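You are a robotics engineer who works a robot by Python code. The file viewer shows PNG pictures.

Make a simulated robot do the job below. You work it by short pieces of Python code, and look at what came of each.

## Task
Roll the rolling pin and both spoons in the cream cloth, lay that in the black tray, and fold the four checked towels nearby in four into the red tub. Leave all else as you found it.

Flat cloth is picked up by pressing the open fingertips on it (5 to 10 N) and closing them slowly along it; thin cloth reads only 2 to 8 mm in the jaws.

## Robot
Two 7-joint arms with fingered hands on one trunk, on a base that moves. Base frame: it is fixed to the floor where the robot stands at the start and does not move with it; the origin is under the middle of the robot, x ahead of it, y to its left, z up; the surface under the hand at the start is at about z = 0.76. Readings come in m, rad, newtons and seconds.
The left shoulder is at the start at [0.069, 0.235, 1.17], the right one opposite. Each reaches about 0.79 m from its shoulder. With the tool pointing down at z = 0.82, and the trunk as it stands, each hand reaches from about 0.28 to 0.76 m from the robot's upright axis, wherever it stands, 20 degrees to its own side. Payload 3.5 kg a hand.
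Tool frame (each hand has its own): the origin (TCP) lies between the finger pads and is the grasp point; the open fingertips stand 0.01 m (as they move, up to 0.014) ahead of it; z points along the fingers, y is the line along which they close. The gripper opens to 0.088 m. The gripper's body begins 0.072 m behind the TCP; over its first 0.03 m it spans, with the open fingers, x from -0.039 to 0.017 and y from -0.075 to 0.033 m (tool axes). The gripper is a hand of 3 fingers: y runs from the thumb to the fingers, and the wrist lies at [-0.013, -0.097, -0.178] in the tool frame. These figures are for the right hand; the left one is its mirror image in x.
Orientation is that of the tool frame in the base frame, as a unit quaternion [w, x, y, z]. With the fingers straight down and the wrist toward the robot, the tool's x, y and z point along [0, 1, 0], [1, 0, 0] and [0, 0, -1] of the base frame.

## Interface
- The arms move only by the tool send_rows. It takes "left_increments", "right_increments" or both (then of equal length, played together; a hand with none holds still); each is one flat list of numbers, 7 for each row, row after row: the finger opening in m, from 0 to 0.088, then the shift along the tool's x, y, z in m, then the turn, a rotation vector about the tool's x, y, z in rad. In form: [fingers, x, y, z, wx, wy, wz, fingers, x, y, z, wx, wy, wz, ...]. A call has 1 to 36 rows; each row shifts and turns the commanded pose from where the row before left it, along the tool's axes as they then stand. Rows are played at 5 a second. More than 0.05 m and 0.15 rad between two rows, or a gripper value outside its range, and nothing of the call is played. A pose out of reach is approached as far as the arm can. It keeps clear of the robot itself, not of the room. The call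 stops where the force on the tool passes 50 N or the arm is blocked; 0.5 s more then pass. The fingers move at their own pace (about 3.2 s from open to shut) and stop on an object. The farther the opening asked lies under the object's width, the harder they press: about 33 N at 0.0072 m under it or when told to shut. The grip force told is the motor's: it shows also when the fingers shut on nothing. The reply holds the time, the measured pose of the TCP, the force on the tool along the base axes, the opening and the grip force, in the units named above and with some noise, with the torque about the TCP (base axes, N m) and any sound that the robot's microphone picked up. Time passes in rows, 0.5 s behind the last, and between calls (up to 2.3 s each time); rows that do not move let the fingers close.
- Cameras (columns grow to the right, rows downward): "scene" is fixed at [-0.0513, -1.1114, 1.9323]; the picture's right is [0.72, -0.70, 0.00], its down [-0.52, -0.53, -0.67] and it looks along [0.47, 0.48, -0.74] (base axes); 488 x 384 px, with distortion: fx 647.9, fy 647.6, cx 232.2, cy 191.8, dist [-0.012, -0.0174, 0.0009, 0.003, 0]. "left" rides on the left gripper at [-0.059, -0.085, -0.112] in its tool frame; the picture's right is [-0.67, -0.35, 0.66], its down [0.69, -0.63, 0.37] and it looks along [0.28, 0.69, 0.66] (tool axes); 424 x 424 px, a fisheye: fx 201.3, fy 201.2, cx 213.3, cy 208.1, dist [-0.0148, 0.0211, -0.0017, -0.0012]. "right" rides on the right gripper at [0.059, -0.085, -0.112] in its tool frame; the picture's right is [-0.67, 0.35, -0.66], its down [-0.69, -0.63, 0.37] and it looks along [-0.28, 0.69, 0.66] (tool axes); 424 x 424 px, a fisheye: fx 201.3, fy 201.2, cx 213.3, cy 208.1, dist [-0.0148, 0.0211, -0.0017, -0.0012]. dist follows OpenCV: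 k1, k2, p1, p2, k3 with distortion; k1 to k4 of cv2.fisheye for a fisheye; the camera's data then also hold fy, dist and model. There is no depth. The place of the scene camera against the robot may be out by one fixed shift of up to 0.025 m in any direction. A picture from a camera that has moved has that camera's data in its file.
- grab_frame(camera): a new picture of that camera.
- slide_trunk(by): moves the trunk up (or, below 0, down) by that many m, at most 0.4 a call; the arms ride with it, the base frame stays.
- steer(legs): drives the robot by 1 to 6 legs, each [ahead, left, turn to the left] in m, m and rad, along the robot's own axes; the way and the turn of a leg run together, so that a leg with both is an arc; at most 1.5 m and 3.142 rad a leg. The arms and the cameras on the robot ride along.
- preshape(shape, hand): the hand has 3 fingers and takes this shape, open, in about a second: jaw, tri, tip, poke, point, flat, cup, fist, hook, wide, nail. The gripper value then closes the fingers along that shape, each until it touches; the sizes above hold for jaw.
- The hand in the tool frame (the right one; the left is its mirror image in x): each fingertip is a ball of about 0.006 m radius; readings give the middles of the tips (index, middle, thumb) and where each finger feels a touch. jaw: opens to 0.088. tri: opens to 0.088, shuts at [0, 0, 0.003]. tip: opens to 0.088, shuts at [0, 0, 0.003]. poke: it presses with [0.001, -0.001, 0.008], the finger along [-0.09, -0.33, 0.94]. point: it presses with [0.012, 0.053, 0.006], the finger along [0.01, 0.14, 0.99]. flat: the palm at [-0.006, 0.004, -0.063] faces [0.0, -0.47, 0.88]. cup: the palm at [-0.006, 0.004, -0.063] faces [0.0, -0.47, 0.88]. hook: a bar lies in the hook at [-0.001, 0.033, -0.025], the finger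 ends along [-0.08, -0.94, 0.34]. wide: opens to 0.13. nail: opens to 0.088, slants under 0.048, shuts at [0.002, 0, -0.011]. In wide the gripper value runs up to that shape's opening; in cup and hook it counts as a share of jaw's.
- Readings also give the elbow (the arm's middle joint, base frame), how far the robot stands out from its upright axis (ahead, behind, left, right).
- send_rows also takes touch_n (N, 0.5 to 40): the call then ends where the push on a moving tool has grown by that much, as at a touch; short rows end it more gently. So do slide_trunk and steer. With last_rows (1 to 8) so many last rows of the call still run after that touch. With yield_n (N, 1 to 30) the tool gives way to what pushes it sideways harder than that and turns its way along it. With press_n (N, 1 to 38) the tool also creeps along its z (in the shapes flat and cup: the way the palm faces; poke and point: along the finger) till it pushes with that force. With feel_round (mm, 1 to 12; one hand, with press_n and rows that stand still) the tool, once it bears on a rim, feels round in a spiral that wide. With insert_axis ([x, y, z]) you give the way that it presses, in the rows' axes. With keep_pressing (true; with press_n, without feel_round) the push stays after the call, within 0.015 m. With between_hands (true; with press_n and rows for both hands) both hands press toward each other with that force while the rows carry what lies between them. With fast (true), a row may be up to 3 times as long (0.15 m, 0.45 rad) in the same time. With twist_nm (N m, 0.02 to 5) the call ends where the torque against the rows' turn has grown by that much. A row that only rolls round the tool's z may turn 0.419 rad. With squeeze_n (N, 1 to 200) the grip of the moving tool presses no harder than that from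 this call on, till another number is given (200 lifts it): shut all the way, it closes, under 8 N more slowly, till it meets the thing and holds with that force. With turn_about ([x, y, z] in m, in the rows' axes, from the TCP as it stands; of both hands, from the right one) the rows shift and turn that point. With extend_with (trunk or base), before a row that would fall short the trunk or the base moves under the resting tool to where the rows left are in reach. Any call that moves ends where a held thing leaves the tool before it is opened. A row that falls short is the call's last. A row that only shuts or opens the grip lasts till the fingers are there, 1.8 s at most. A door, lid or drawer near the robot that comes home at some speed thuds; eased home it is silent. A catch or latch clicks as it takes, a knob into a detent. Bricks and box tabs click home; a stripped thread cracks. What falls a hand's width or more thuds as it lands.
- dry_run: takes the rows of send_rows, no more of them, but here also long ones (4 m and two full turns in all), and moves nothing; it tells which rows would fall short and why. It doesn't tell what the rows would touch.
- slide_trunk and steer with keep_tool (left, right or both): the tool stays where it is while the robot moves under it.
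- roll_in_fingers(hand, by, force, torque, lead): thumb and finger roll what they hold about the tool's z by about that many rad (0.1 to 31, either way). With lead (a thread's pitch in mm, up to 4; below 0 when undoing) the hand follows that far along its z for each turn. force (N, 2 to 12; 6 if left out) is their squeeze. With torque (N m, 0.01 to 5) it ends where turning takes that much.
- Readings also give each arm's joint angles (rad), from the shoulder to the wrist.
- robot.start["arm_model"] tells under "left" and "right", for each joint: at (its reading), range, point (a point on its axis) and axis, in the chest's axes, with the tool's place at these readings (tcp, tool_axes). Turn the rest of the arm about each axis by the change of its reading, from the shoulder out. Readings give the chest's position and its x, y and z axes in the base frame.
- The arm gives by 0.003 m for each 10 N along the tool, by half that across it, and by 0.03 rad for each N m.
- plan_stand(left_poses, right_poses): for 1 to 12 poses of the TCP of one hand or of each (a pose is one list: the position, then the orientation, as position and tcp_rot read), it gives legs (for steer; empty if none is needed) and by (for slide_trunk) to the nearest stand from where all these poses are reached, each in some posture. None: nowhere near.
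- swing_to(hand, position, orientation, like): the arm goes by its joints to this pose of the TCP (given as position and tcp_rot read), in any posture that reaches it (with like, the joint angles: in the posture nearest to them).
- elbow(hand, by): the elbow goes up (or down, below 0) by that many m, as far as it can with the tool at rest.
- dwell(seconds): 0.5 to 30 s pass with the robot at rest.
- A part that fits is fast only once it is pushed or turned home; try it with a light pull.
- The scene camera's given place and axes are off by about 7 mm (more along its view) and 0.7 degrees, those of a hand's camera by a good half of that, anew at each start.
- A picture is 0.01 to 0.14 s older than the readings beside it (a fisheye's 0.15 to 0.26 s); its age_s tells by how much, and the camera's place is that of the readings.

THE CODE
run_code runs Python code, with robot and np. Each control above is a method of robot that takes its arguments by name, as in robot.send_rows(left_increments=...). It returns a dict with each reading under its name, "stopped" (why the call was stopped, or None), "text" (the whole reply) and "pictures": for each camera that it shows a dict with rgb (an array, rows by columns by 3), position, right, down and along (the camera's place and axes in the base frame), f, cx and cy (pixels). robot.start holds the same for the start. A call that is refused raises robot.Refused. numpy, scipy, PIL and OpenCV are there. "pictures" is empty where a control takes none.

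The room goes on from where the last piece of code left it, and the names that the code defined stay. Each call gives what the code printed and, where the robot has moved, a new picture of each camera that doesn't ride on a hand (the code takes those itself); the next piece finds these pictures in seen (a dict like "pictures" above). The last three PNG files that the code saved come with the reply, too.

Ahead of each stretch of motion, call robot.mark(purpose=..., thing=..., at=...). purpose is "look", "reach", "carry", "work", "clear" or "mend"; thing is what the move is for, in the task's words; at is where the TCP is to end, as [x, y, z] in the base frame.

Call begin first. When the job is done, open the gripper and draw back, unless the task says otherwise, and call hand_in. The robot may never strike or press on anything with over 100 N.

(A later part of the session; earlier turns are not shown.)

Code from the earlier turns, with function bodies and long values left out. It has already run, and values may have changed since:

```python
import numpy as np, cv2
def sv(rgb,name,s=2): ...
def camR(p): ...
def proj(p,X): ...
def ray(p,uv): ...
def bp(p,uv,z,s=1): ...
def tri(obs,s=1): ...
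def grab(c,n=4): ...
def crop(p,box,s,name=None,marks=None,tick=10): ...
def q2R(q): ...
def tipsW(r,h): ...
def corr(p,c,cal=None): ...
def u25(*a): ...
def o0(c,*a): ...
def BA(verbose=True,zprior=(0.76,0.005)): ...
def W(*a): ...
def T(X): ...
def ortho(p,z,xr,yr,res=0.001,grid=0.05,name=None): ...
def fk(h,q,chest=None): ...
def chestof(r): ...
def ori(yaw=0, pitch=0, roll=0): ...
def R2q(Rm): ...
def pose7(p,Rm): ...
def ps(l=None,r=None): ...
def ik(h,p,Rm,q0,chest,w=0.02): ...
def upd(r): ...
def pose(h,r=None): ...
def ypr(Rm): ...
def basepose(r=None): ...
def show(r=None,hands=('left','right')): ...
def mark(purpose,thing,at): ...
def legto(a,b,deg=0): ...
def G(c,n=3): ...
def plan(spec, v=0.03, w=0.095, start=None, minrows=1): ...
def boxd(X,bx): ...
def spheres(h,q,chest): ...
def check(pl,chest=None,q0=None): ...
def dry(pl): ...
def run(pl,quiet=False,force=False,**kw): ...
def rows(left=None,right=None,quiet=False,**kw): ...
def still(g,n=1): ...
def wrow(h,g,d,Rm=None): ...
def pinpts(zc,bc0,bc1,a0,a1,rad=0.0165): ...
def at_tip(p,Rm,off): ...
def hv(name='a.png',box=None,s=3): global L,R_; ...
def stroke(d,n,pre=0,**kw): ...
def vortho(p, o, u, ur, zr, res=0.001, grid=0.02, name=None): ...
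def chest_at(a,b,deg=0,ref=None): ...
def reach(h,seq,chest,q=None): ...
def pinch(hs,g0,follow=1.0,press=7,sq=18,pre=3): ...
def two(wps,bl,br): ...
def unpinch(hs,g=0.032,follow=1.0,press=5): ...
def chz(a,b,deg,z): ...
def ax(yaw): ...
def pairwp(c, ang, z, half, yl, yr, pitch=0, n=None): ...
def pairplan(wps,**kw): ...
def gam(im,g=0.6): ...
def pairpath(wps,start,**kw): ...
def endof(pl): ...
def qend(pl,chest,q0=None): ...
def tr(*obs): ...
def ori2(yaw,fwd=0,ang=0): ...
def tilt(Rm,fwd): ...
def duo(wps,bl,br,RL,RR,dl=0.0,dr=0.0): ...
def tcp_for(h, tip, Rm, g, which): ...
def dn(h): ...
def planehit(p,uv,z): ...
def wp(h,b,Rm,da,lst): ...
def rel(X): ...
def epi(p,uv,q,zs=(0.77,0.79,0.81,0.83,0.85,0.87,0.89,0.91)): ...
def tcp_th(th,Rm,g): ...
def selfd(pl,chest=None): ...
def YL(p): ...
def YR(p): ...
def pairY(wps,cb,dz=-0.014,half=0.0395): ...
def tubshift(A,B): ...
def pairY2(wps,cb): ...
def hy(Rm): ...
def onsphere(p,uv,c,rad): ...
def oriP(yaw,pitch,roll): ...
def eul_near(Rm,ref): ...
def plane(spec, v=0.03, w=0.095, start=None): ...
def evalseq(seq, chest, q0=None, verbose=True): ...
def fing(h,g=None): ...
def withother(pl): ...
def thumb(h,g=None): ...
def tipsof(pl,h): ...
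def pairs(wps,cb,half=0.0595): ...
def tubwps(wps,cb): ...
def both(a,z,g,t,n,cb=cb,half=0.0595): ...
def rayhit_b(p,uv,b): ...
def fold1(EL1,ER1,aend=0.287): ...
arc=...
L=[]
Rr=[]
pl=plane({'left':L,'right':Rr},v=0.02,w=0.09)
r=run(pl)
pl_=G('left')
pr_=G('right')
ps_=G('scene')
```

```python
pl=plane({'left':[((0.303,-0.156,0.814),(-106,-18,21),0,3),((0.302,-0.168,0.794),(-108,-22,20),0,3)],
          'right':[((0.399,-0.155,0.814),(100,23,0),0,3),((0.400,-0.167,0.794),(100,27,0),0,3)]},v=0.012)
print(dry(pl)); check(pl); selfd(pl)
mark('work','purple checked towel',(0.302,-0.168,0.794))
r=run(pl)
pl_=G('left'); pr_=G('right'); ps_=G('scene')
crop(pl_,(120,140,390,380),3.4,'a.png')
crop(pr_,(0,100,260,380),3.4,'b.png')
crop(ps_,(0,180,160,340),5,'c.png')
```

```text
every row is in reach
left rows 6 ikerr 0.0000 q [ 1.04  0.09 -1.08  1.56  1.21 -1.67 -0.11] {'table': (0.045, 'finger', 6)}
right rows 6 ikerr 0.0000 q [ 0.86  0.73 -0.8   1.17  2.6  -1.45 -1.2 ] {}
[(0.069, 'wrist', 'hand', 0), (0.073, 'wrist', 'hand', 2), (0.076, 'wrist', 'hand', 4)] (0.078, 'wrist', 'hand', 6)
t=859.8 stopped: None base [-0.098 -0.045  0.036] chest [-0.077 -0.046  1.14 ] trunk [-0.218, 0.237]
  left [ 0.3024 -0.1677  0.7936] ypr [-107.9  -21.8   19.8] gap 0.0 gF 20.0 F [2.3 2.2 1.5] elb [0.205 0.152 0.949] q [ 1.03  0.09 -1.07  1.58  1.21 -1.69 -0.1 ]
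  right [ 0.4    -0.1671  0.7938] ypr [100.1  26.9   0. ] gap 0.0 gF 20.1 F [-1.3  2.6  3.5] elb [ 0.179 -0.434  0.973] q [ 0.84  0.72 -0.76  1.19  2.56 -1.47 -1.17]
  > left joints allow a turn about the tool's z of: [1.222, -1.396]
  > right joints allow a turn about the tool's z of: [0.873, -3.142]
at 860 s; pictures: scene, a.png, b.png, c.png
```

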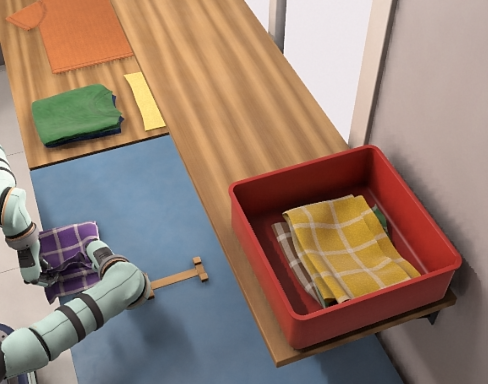

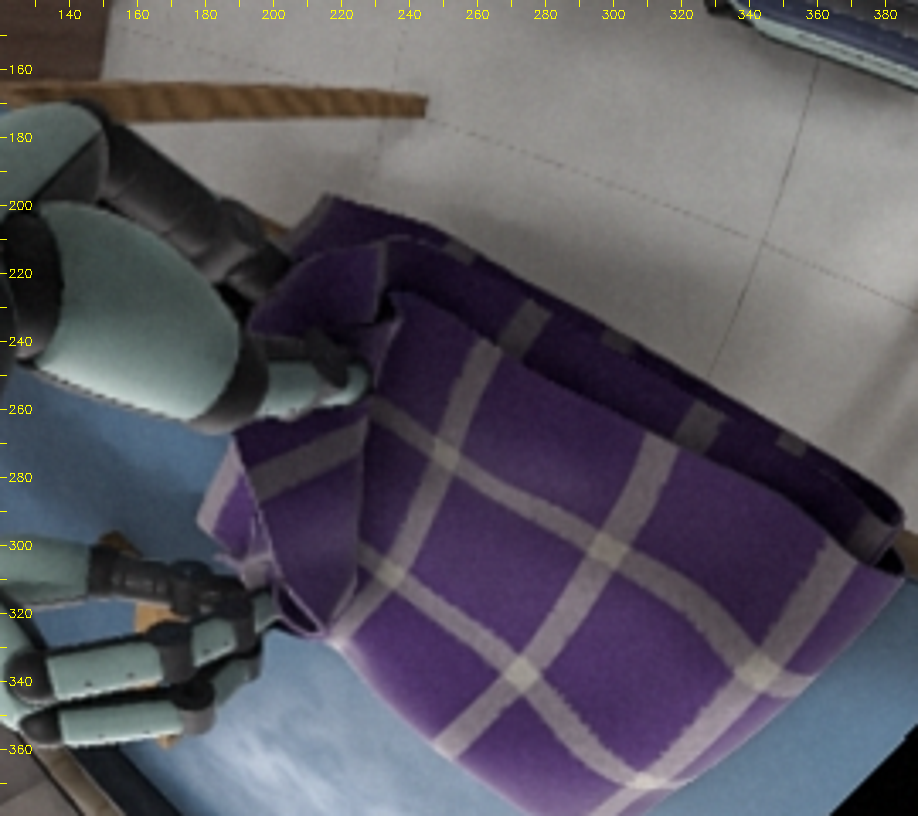

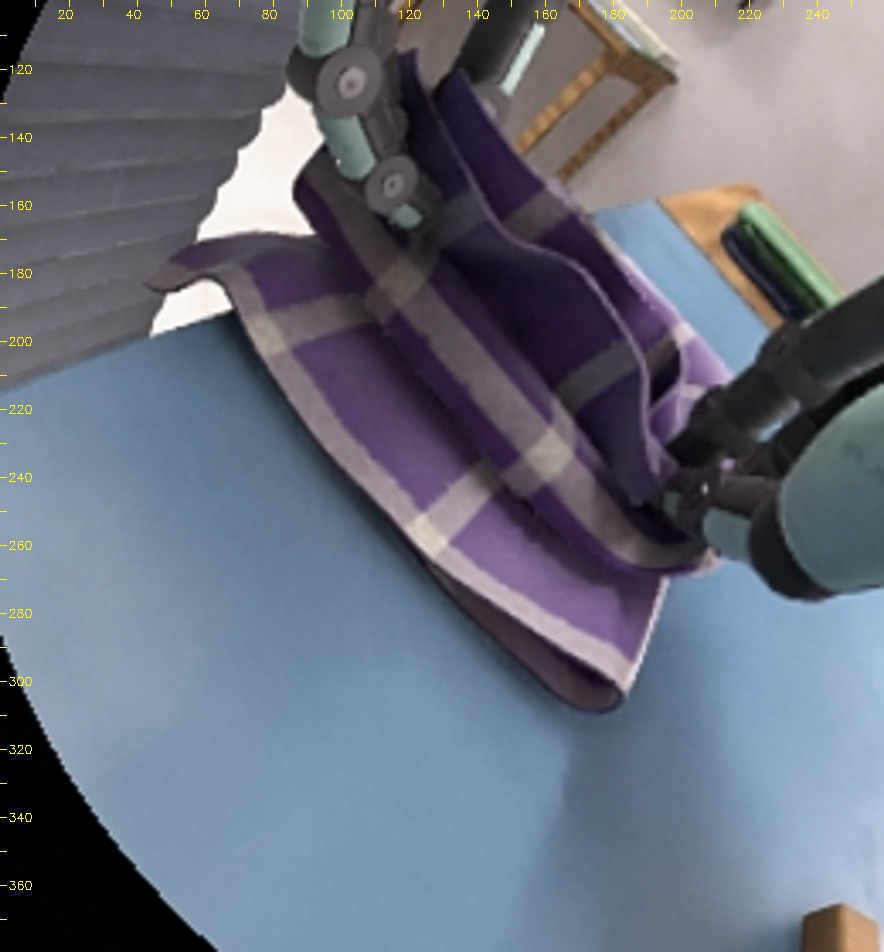

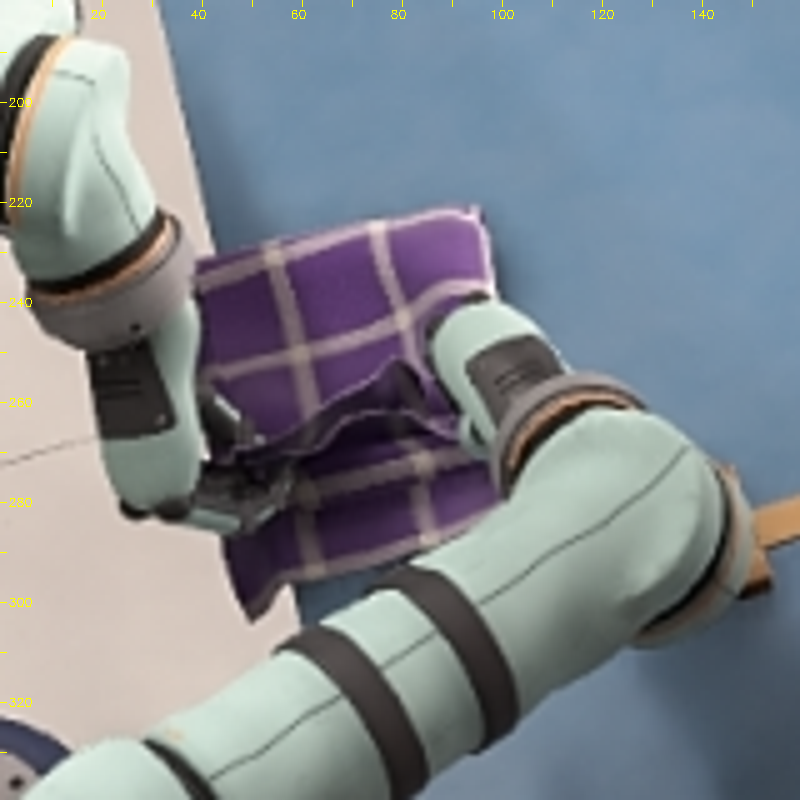

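```python
tl=np.array(thumb('left')); fr=np.array(fing('right')); print(tl,fr)
def wl(d,e,g,n): return (tcp_for('left',tl+np.array(d),ori(*e),g,-1),e,g,n)
def wr(d,e,g,n): return (tcp_for('right',fr+np.array(d),ori(*e),g,1),e,g,n)
L=[wl((0,-0.002,0.001),(-106,-14,20),0.028,5),wl((0,-0.009,0.002),(-102,-4,18),0.058,6),wl((0,-0.034,-0.003),(-100,2,16),0.06,3),wl((-0.003,-0.042,0.035),(-96,6,12),0.06,3)]
Rr=[wr((0,-0.002,0.001),(99,17,0),0.028,5),wr((0,-0.009,0.002),(97,6,0),0.058,6),wr((0,-0.034,-0.003),(95,0,0),0.06,3),wr((0.003,-0.042,0.035),(92,-2,0),0.06,3)]
pl=plane({'left':L,'right':Rr},v=0.015)
print(dry(pl)); check(pl); selfd(pl)
for h in pl:
    for s in (1,-1):
        th=np.array([P+Rm@np.array([0,s*(g/2+0.0062),0.003]) for P,Rm,g in zip(pl[h]['P'][1:],pl[h]['R'][1:],pl[h]['rows'][:,0])]); print(h,s,'minz',th[:,2].min().round(4),th[-4].round(3))
```

```text
[ 0.3055 -0.1616  0.7933] [ 0.4008 -0.16    0.7939]
every row is in reach
left rows 17 ikerr 0.0000 q [ 0.94  0.01 -0.89  1.53  1.17 -1.34 -0.1 ] {'table': (0.044, 'finger', 0)}
right rows 17 ikerr 0.0000 q [ 0.99  1.01 -0.92  1.55  2.17 -1.34 -0.68] {}
[(0.059, 'wrist', 'hand', 16), (0.061, 'wrist', 'hand', 14), (0.066, 'wrist', 'hand', 12)] (0.059, 'wrist', 'hand', 16)
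left 1 minz 0.7845 [ 0.293 -0.267  0.793]
left -1 minz 0.7903 [ 0.306 -0.196  0.79 ]
right 1 minz 0.7909 [ 0.399 -0.194  0.791]
right -1 minz 0.7831 [ 0.405 -0.266  0.791]
at 860 s; pictures: scene
```

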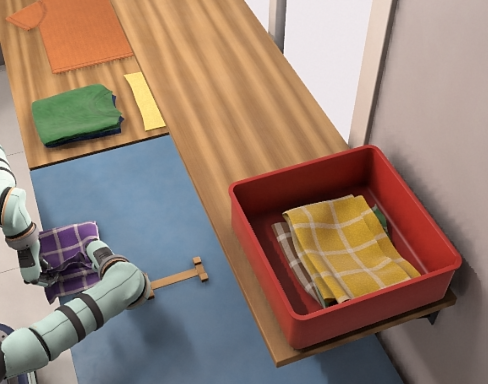

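```python
mark('clear','purple checked towel',tuple(pl['left']['P'][-1]))
r=run(pl)
pl_=G('left'); pr_=G('right'); ps_=G('scene')
crop(pl_,(150,140,424,400),3.4,'a.png')
crop(pr_,(0,100,280,380),3.4,'b.png')
crop(ps_,(0,180,160,340),5,'c.png')
```

```text
t=863.5 stopped: None base [-0.098 -0.045  0.036] chest [-0.078 -0.047  1.141] trunk [-0.218, 0.237]
  left [ 0.2977 -0.2391  0.8354] ypr [-96.3   5.8  12. ] gap 0.0608 gF 0.0 F [-0.2  2.1 -1. ] elb [0.195 0.145 0.94 ] q [ 0.98  0.05 -0.94  1.54  1.19 -1.3  -0.07]
  right [ 0.4034 -0.2385  0.8331] ypr [92.  -1.6  0. ] gap 0.0632 gF 0.0 F [ 3.4  2.3 -1.4] elb [ 0.179 -0.488  1.049] q [ 0.99  1.01 -0.92  1.56  2.17 -1.34 -0.68]
  > left joints allow a turn about the tool's z of: [1.396, -0.873]
  > right joints allow a turn about the tool's z of: [1.396, -3.316]
at 864 s; pictures: scene, a.png, b.png, c.png
```

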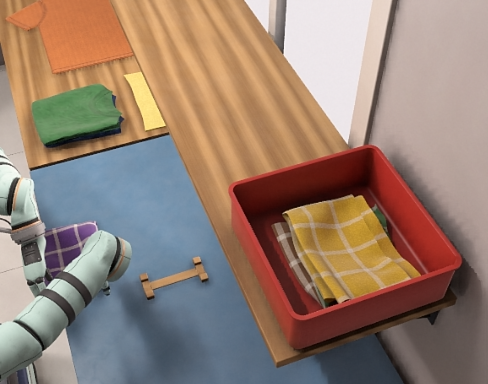

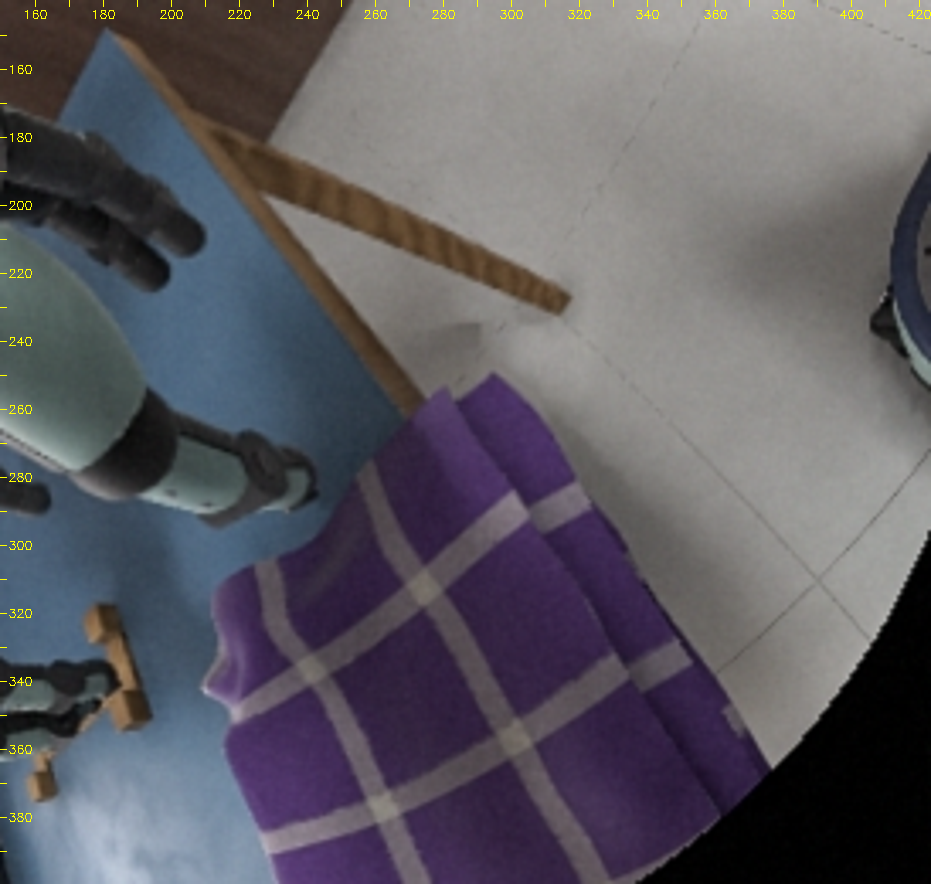

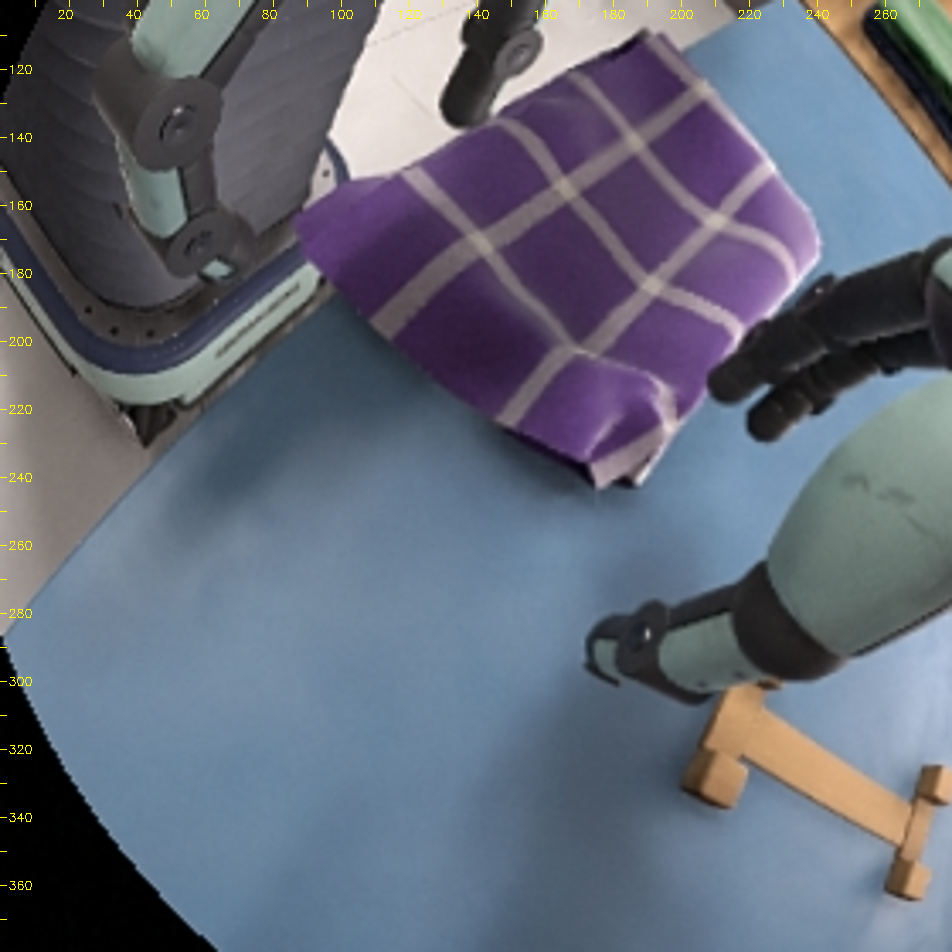

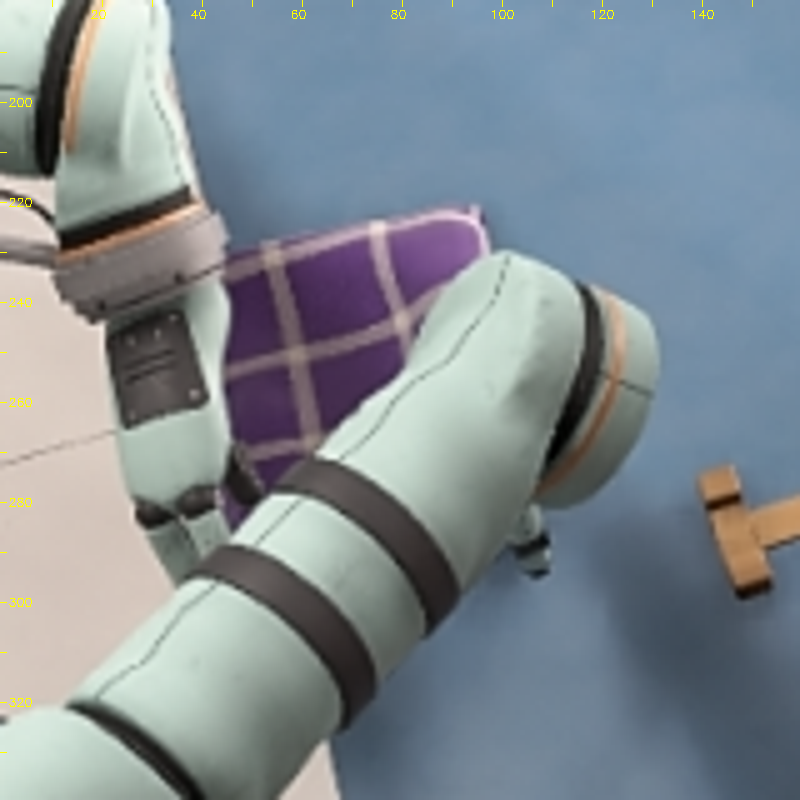

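```python
for nm,a,b in [('top corner',(281.5,254),(92,175)),('2nd corner',(294.5,249),(86,167)),('7 top edge',(303,288),(121,150)),('6 top edge',(332,335),(147,135)),('7xs5',(275,312),(141.5,171.5)),('6xs5',(300.5,357),(166,155)),('7xs4',(240,336),(169,203)),('6xs4',(262,377),(191,184)),('far corner',(209,342),(175,243)),('s5 end',(257,277),(111,197)),('s4 end',(227,305),(147,224))]:
    print(nm,end=' '); tr((pl_,a),(pr_,b))
for nm,a,b in [('5xs5',(186,141.5),(59.5,251)),('4xs5',(206,126),(55,230.5)),('5xs4',(210,164),(80,244)),('4xs4',(226,149),(75,225)),('far left',(240,168),(95,222))]:
    print(nm,end=' '); tr((pr_,a),(ps_,b))
for uv in [(320,286),(350,332),(375,365),(333,300)]:
    print(uv,[planehit(pl_,uv,z).tolist() for z in (0.765,0.755,0.745)])
print('edge',planehit(pl_,(270,262),0.76),planehit(pl_,(222,192),0.76))
```

```text
top corner [ 0.2908 -0.2274  0.7635] [array([-0.8,  3.3]), array([-2.9, -1. ])]
2nd corner [ 0.2786 -0.2233  0.7579] [array([-0.5,  2.4]), array([-2. , -0.7])]
7 top edge [ 0.2901 -0.1847  0.7708] [array([-0.7,  2.1]), array([-1.6, -0.4])]
6 top edge [ 0.2923 -0.1389  0.7706] [array([-0.2,  0.5]), array([-0.3, -0. ])]
7xs5 [ 0.3241 -0.1858  0.7731] [array([-0.8,  1.7]), array([-1.5, -0.2])]
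6xs5 [ 0.3269 -0.1387  0.7702] [array([-0.6,  1.2]), array([-0.9, -0. ])]
7xs4 [ 0.37   -0.1893  0.7769] [array([ 0.3, -0.3]), array([0.4, 0. ])]
6xs4 [ 0.3748 -0.1408  0.7704] [array([-0.2,  0.4]), array([-0.4,  0. ])]
far corner [ 0.4078 -0.2104  0.7776] [array([ 5. , -7.2]), array([10.2, -1.3])]
s5 end [ 0.3233 -0.2296  0.7685] [array([-0.4,  1.1]), array([-1.2, -0.2])]
s4 end [ 0.3666 -0.2268  0.779 ] [array([ 0., -0.]), array([0., 0.])]
5xs5 [ 0.3319 -0.1054  0.7823] [array([0.7, 0.5]), array([-0.5,  0.3])]
4xs5 [ 0.332  -0.0485  0.7868] [array([1. , 0.9]), array([-0.8,  0.4])]
5xs4 [ 0.3769 -0.0992  0.7807] [array([0.6, 1.6]), array([-1.1, -0. ])]
4xs4 [ 0.3782 -0.0451  0.7837] [array([0.3, 0.6]), array([-0.5,  0.1])]
far left [ 0.4197 -0.0441  0.7777] [array([0.6, 2.9]), array([-2. , -0.5])]
(320, 286) [[0.278, -0.178, 0.765], [0.281, -0.181, 0.755], [0.285, -0.184, 0.745]]
(350, 332) [[0.281, -0.132, 0.765], [0.285, -0.132, 0.755], [0.289, -0.132, 0.745]]
(375, 365) [[0.281, -0.099, 0.765], [0.284, -0.097, 0.755], [0.288, -0.095, 0.745]]
(333, 300) [[0.277, -0.161, 0.765], [0.28, -0.163, 0.755], [0.283, -0.165, 0.745]]
edge [ 0.305 -0.236  0.76 ] [ 0.301 -0.38   0.76 ]
at 864 s; pictures: none, as the robot has not moved
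```

```python
PL=ori(-16,46,0); PR=ori(16,46,0); cb=-0.128
def pk(a,z,g,n=None,cb=-0.128,half=0.0595):
    out=[]
    for h,Rm,s in (('left',PL,1),('right',PR,-1)):
        p=tcp_for(h,(a,0,z),Rm,g,-1); p[1]=cb+s*half
        out.append((p,Rm,g)+((n,) if n else ()))
    return out
seq=[{'left':(x[0][0],PL),'right':(x[1][0],PR)} for x in [pk(0.235,0.76,0.08),pk(0.255,0.727,0.08),pk(0.291,0.703,0.08),pk(0.2965,0.772,0)]]
for b in (-0.045,-0.128):
    print(b); evalseq(seq,chz(-0.098,b,0,1.141),q0={'left':[-0.19,0.41,-0.02,1.91,2.01,-0.81,-1.26],'right':[0.6,0.97,-1.4,1.9,-0.4,-0.7,1.9]})
```

```text
-0.045
err [0. 0. 0. 0.] (0.039, 'cam', 'cam') (0.067, 'left', 'fore') (0.086, 'left', 'finger', 'table') 
     qL [-0.4  -0.14 -0.7   1.97  1.81  0.25 -2.32] qR [ 0.25  0.97 -1.24  2.23 -0.85 -1.25  2.13]
err [0. 0. 0. 0.] (0.039, 'cam', 'cam') (0.084, 'left', 'fore') (0.048, 'left', 'finger', 'table') 
     qL [-0.28 -0.1  -0.67  1.82  1.53  0.3  -1.97] qR [ 0.29  0.92 -1.24  2.08 -0.9  -1.2   2.22]
err [0. 0. 0. 0.] (0.039, 'cam', 'cam') (0.109, 'left', 'fore') (0.022, 'left', 'finger', 'table') 
     qL [-0.12 -0.08 -0.63  1.67  1.45  0.34 -1.8 ] qR [ 0.36  0.86 -1.23  1.92 -0.91 -1.13  2.28]
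err [0. 0. 0. 0.] (0.039, 'cam', 'cam') (0.105, 'left', 'fore') (0.062, 'left', 'finger', 'table') 
     qL [-0.16 -0.01 -0.72  1.86  1.73  0.46 -2.15] qR [ 0.33  0.94 -1.22  2.11 -0.83 -1.19  2.17]
-0.128
err [0. 0. 0. 0.] (0.039, 'cam', 'cam') (0.144, 'left', 'fore') (0.086, 'left', 'finger', 'table') 
     qL [-0.33  0.18 -0.63  2.12  1.98  0.36 -2.27] qR [ 0.29  0.69 -1.26  2.16 -0.77 -1.32  1.93]
err [0. 0. 0. 0.] (0.039, 'cam', 'cam') (0.142, 'left', 'fore') (0.048, 'left', 'finger', 'table') 
     qL [-0.32  0.06 -0.52  1.97  1.93  0.18 -2.16] qR [ 0.32  0.66 -1.26  2.   -0.82 -1.26  2.03]
err [0. 0. 0. 0.] (0.039, 'cam', 'cam') (0.144, 'left', 'fore') (0.022, 'left', 'finger', 'table') 
     qL [-0.23 -0.03 -0.42  1.82  1.94  0.06 -2.12] qR [ 0.39  0.62 -1.25  1.85 -0.83 -1.19  2.1 ]
err [0. 0. 0. 0.] (0.039, 'cam', 'cam') (0.157, 'left', 'fore') (0.062, 'left', 'finger', 'table') 
     qL [-0.24  0.13 -0.57  2.01  2.05  0.32 -2.28] qR [ 0.36  0.67 -1.24  2.04 -0.75 -1.26  1.98]
at 864 s; pictures: none, as the robot has not moved
```

```python
mark('reach','purple checked towel',tuple(pk(0.24,0.765,0.08)[0][0]))
r=upd(robot.steer(legs=[legto(-0.098,-0.128,0)],keep_tool='both')); show(r)
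pre=pk(0.243,0.748,0.08)
pl=plane({'left':[((0.288,-0.155,0.852),(-62,20,6),0.066),((0.268,-0.085,0.832),(-28,40,0),0.076),(pre[0][0],(-16,46,0),0.08)],
          'right':[((0.352,-0.235,0.858),(60,14,0),0.068),((0.284,-0.202,0.838),(28,38,0),0.076),(pre[1][0],(16,46,0),0.08)]},v=0.025,w=0.1)
print(dry(pl)); check(pl); selfd(pl)
for h in pl:
    th=np.array([P+Rm@np.array([0,-(g/2+0.0062),0.003]) for P,Rm,g in zip(pl[h]['P'][1:],pl[h]['R'][1:],pl[h]['rows'][:,0])]); print(h,np.round(th[::2],3).tolist())
```

```text
t=865.8 stopped: None base [-0.098 -0.129  0.437] chest [-0.078 -0.129  1.141] trunk [-0.218, 0.237]
  left [ 0.2968 -0.2397  0.8347] ypr [-96.4   5.8  12.1] gap 0.0608 gF 0.0 F [ 0.4  0.5 -0.4] elb [0.189 0.139 0.93 ] q [ 0.89  0.29 -0.91  1.8   1.28 -1.34 -0.07]
  right [ 0.4028 -0.2377  0.8334] ypr [92.  -1.6  0. ] gap 0.0632 gF 0.0 F [ 1.4 -0.6 -0.6] elb [ 0.21  -0.528  1.039] q [ 1.08  0.85 -0.99  1.57  2.03 -1.28 -0.51]
every row is in reach
left rows 16 ikerr 0.0000 q [-0.43 -0.04 -0.49  2.07 -0.22 -0.12  0.04] {}
right rows 16 ikerr 0.0000 q [-0.44 -0.03 -0.48  2.07 -0.23 -0.12  0.06] {}
[(0.039, 'cam', 'cam', 16), (0.047, 'finger', 'finger', 6), (0.047, 'finger', 'finger', 8)] (0.039, 'cam', 'cam', 16)
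left [[0.299, -0.197, 0.83], [0.29, -0.17, 0.834], [0.279, -0.14, 0.837], [0.269, -0.118, 0.835], [0.257, -0.1, 0.828], [0.247, -0.084, 0.818], [0.24, -0.072, 0.805], [0.242, -0.063, 0.766]]
right [[0.399, -0.274, 0.834], [0.378, -0.274, 0.841], [0.351, -0.271, 0.846], [0.326, -0.266, 0.844], [0.301, -0.255, 0.837], [0.277, -0.239, 0.826], [0.258, -0.221, 0.812], [0.246, -0.202, 0.769]]
at 866 s; pictures: scene
```

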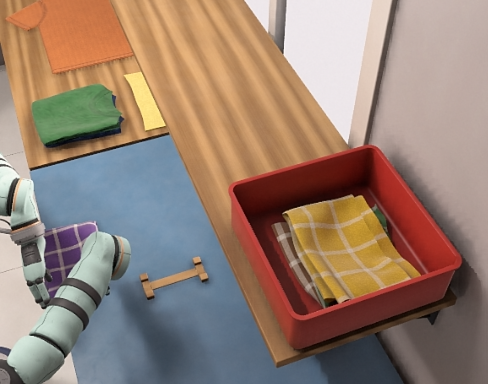

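```python
r=run(pl)
pl_=G('left'); pr_=G('right'); ps_=G('scene')
crop(pl_,(100,120,400,380),3.1,'a.png')
crop(pr_,(24,120,324,380),3.1,'b.png')
ortho(ps_,0.772,(0.22,0.46),(-0.28,0.04),res=0.0004,grid=0.02,name='c.png')
```

```text
t=870.2 stopped: None base [-0.098 -0.129  0.437] chest [-0.082 -0.128  1.141] trunk [-0.218, 0.237]
  left [ 0.2714 -0.0684  0.7832] ypr [-16.2  45.9  -0.4] gap 0.0797 gF 0.0 F [-0.6  2.3  0.2] elb [-0.183  0.092  0.867] q [-0.41 -0.   -0.5   2.07 -0.4  -0.15  0.26]
  right [ 0.2714 -0.1879  0.7832] ypr [16.2 46.1 -0.2] gap 0.0815 gF 0.1 F [-2.3  0.8 -0.7] elb [-0.179 -0.358  0.866] q [-0.4   0.03 -0.52  2.07 -0.7  -0.17  0.59]
  > left joints allow a turn about the tool's z of: [3.84, 0.0]
  > right joints allow a turn about the tool's z of: [0.0, -3.316]
at 870 s; pictures: scene, a.png, b.png, c.png
```

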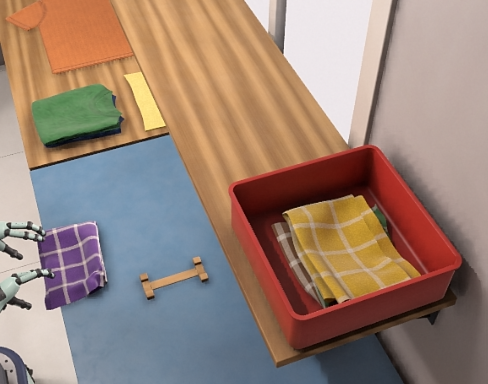

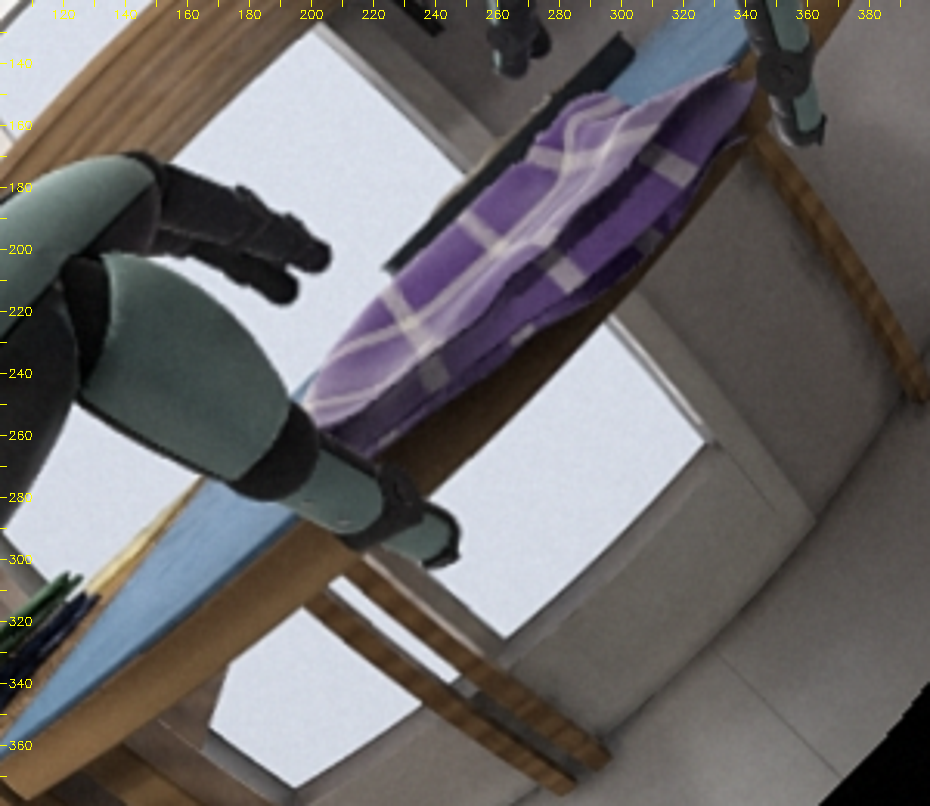

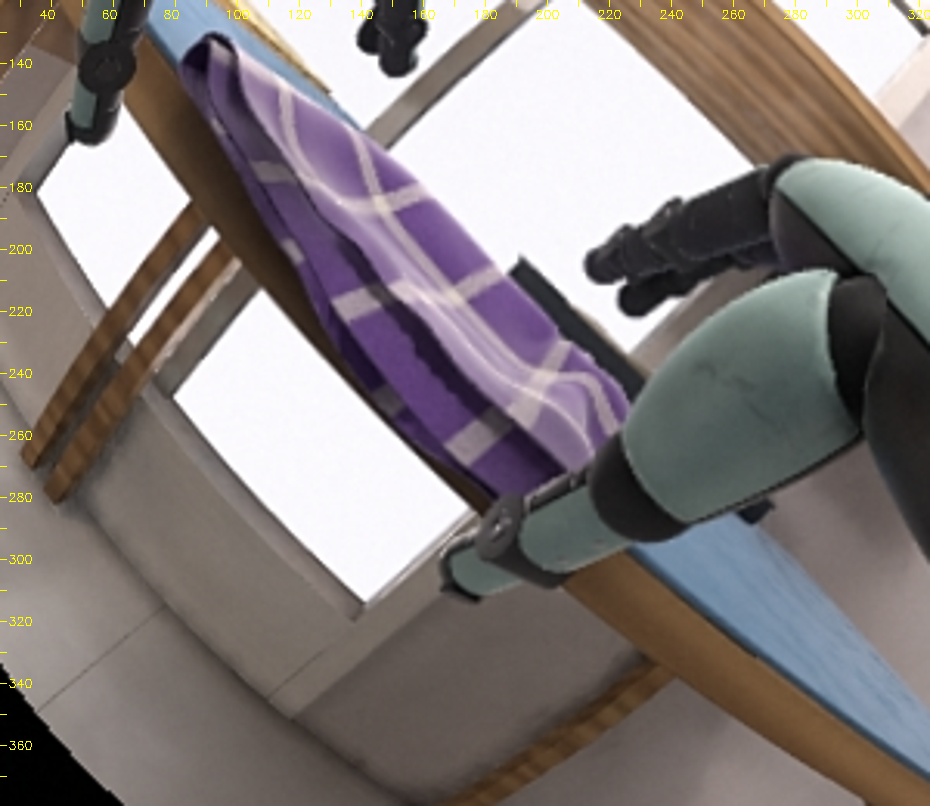

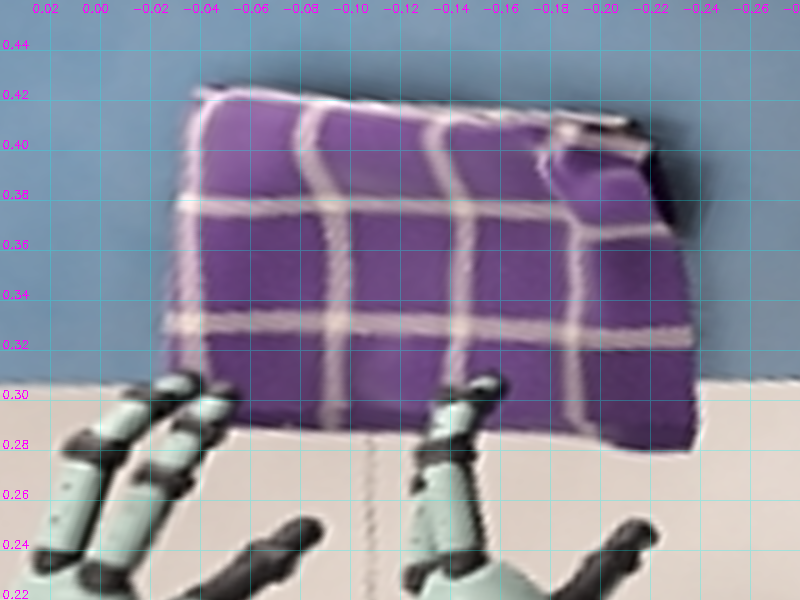

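```python
for nm,a,b in [('T6',(286,211),(131,220)),('top6',(271,201),(148,212)),('T5',(241,244),(106,174)),('top5',(235,231),(121,173)),('T7',(322,177),(171,267)),('top7',(305,165),(189,255)),('low6',(267,228),(117,201))]:
    print(nm,end=' '); tr((pl_,a),(pr_,b))
pts=[(0.304,b,0.76) for b in (-0.3,-0.26,0.0,0.04)]+[(0.304,b,0.735) for b in (-0.3,-0.26,-0.2,-0.128,-0.06,0.0,0.04)]
crop(pl_,(100,120,400,380),3.1,'a.png',marks=[proj(pl_,W(x)) for x in pts])
crop(pr_,(24,120,324,380),3.1,'b.png',marks=[proj(pr_,W(x)) for x in pts])
wp=[pk(0.262,0.728,0.08,2),pk(0.2895,0.725,0.08,3),pk(0.2905,0.7028,0.08,3),pk(0.2905,0.720,0.056,5),pk(0.2915,0.745,0.036,4),pk(0.292,0.762,0.018,4),pk(0.295,0.770,0.008,2),pk(0.2965,0.772,0.0,2)]
pl=plan({'left':[w[0] for w in wp]+[(None,None,0,1)],'right':[w[1] for w in wp]+[(None,None,0,1)]},v=0.012)
print(dry(pl))
h='left'
for P,Rm,g in zip(pl[h]['P'][1:],pl[h]['R'][1:],pl[h]['rows'][:,0]): print(round(g,3),np.round(P+Rm@np.array([0,-(g/2+0.0062),0.003]),4),np.round(P+Rm@np.array([0,(g/2+0.0062),0.003]),4))
```

```text
T6 [ 0.2876 -0.1311  0.7546] [array([0.9, 0.7]), array([ 0.7, -0.9])]
top6 [ 0.3094 -0.1323  0.7665] [array([1.5, 1.1]), array([ 1.2, -1.6])]
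T5 [ 0.2925 -0.0822  0.7625] [array([0.1, 0.1]), array([ 0.1, -0.1])]
top5 [ 0.3066 -0.0864  0.772 ] [array([0.8, 0.6]), array([ 0.6, -0.8])]
T7 [ 0.2902 -0.1822  0.7502] [array([0.6, 0.4]), array([ 0.5, -0.7])]
top7 [ 0.3096 -0.187   0.766 ] [array([1.7, 1.2]), array([ 1.4, -2. ])]
low6 [ 0.2919 -0.1088  0.7553] [array([1. , 0.7]), array([ 0.8, -0.9])]
every row is in reach
0.08 [ 0.2487 -0.0602  0.7396] [ 0.3105 -0.078   0.806 ]
0.08 [ 0.2585 -0.0602  0.7296] [ 0.3203 -0.0779  0.7961]
0.08 [ 0.2682 -0.0602  0.7271] [ 0.3299 -0.0779  0.7936]
0.08 [ 0.2797 -0.0602  0.7264] [ 0.3414 -0.0779  0.7929]
0.08 [ 0.2882 -0.0602  0.7256] [ 0.3499 -0.0779  0.7921]
0.08 [ 0.2898 -0.0602  0.7225] [ 0.3515 -0.0779  0.789 ]
0.08 [ 0.2902 -0.0602  0.7132] [ 0.3519 -0.0779  0.7796]
0.08 [ 0.2905 -0.0602  0.7044] [ 0.3522 -0.0779  0.7709]
0.078 [ 0.2911 -0.0605  0.7037] [ 0.3513 -0.0777  0.7686]
0.073 [ 0.2916 -0.0609  0.7062] [ 0.3488 -0.0773  0.7678]
0.068 [ 0.2915 -0.0614  0.7095] [ 0.3455 -0.0768  0.7676]
0.064 [ 0.291  -0.0618  0.7132] [ 0.3419 -0.0764  0.768 ]
0.059 [ 0.2906 -0.0622  0.7173] [ 0.3383 -0.0759  0.7687]
0.054 [ 0.2906 -0.0627  0.7216] [ 0.3351 -0.0755  0.7696]
0.049 [ 0.2908 -0.0632  0.7273] [ 0.3321 -0.075   0.7718]
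0.045 [ 0.291  -0.0636  0.7341] [ 0.3291 -0.0746  0.7751]
0.04 [ 0.2913 -0.0641  0.7407] [ 0.3261 -0.0741  0.7782]
0.035 [ 0.2915 -0.0646  0.7461] [ 0.3231 -0.0736  0.7802]
0.031 [ 0.2914 -0.065   0.7506] [ 0.3201 -0.0732  0.7815]
0.026 [ 0.2912 -0.0654  0.7547] [ 0.3169 -0.0728  0.7825]
0.022 [ 0.2913 -0.0658  0.7586] [ 0.3142 -0.0724  0.7832]
0.017 [ 0.2922 -0.0662  0.7625] [ 0.3121 -0.0719  0.784 ]
0.012 [ 0.2937 -0.0667  0.767 ] [ 0.3103 -0.0715  0.785 ]
0.008 [ 0.2951 -0.0672  0.7701] [ 0.3085 -0.071   0.7846]
0.004 [ 0.2957 -0.0675  0.771 ] [ 0.3065 -0.0706  0.7827]
0.0 [ 0.2965 -0.0679  0.772 ] [ 0.3048 -0.0703  0.7809]
0.0 [ 0.2965 -0.0679  0.772 ] [ 0.3048 -0.0703  0.7809]
at 870 s; pictures: scene, a.png, b.png
```

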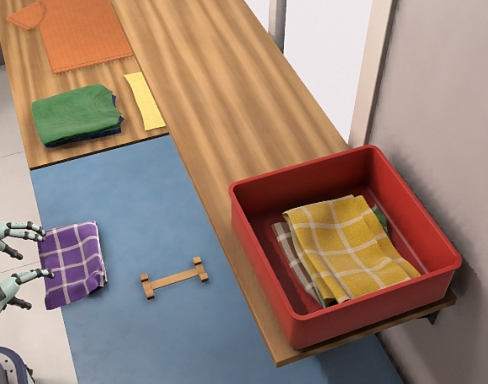

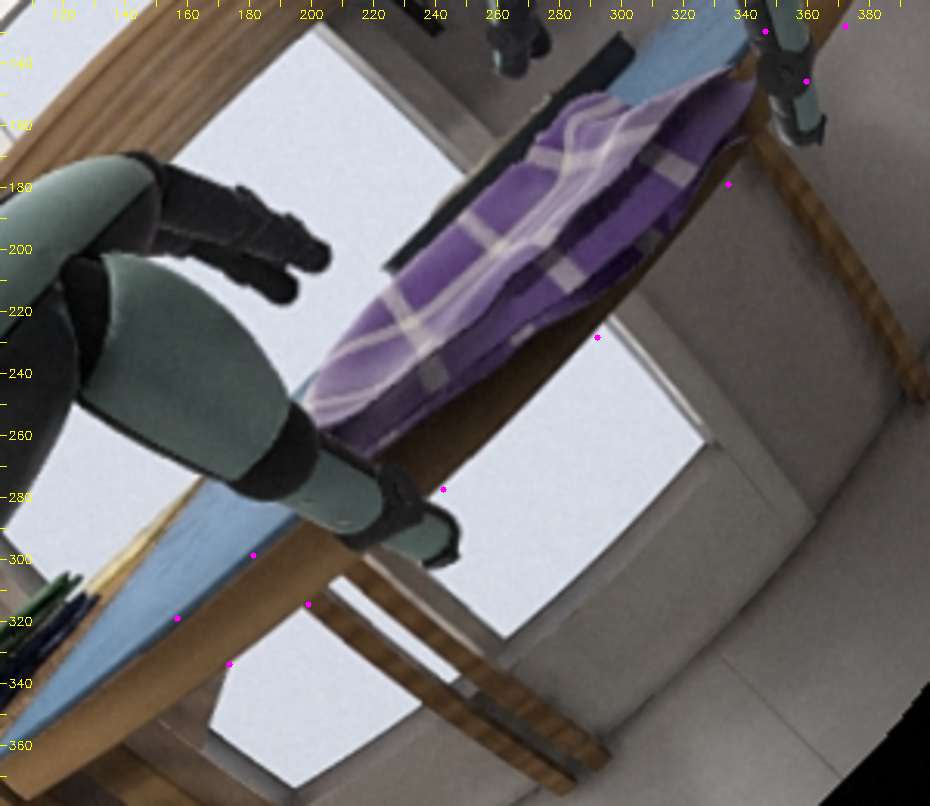

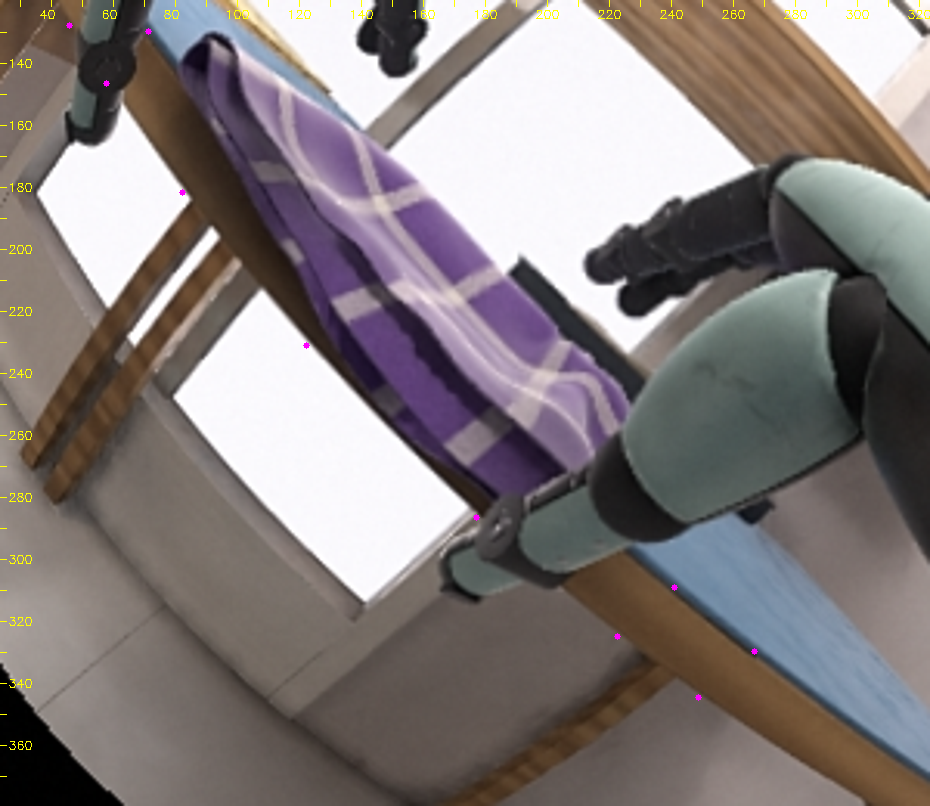

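```python
wp=[pk(0.262,0.728,0.08,2),pk(0.2895,0.725,0.08,3),pk(0.2905,0.7028,0.08,3),pk(0.2905,0.7215,0.053,5)]
pl=plan({'left':[w[0] for w in wp],'right':[w[1] for w in wp]},v=0.012)
mark('reach','purple checked towel',tuple(wp[-1][0][0]))
r=run(pl)
pl_=G('left'); pr_=G('right'); ps_=G('scene')
crop(pl_,(140,140,400,360),3.5,'a.png')
crop(pr_,(24,140,284,360),3.5,'b.png')
ortho(ps_,0.772,(0.22,0.46),(-0.28,0.04),res=0.0004,grid=0.02,name='c.png')
print(fing('left'),thumb('left'),fing('right'),thumb('right'))
```

```text
t=873.6 stopped: None base [-0.098 -0.129  0.437] chest [-0.082 -0.128  1.14 ] trunk [-0.218, 0.237]
  left [ 0.3112 -0.0686  0.7477] ypr [-15.6  46.1   0.4] gap 0.0505 gF 0.1 F [1.9 1.5 0.5] elb [-0.142  0.087  0.85 ] q [-0.27 -0.04 -0.43  1.87 -0.82 -0.08  0.68]
  right [ 0.3109 -0.1862  0.7495] ypr [15.9 46.3  0.4] gap 0.0386 gF 6.9 F [0.7 0.9 4.6] elb [-0.14  -0.348  0.85 ] q [-0.27 -0.02 -0.43  1.88 -0.82 -0.08  0.7 ]
  > right_touch: [-, -, [-0.0019, -0.0138, 0.0074]]
  > left joints allow a turn about the tool's z of: [3.142, 0.0]
  > right joints allow a turn about the tool's z of: [0.0, -3.142]
[ 0.3357 -0.0733  0.7692] [ 0.2915 -0.0631  0.7221] [ 0.3353 -0.1813  0.7711] [ 0.2913 -0.1917  0.7238]
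at 874 s; pictures: scene, a.png, b.png, c.png
```

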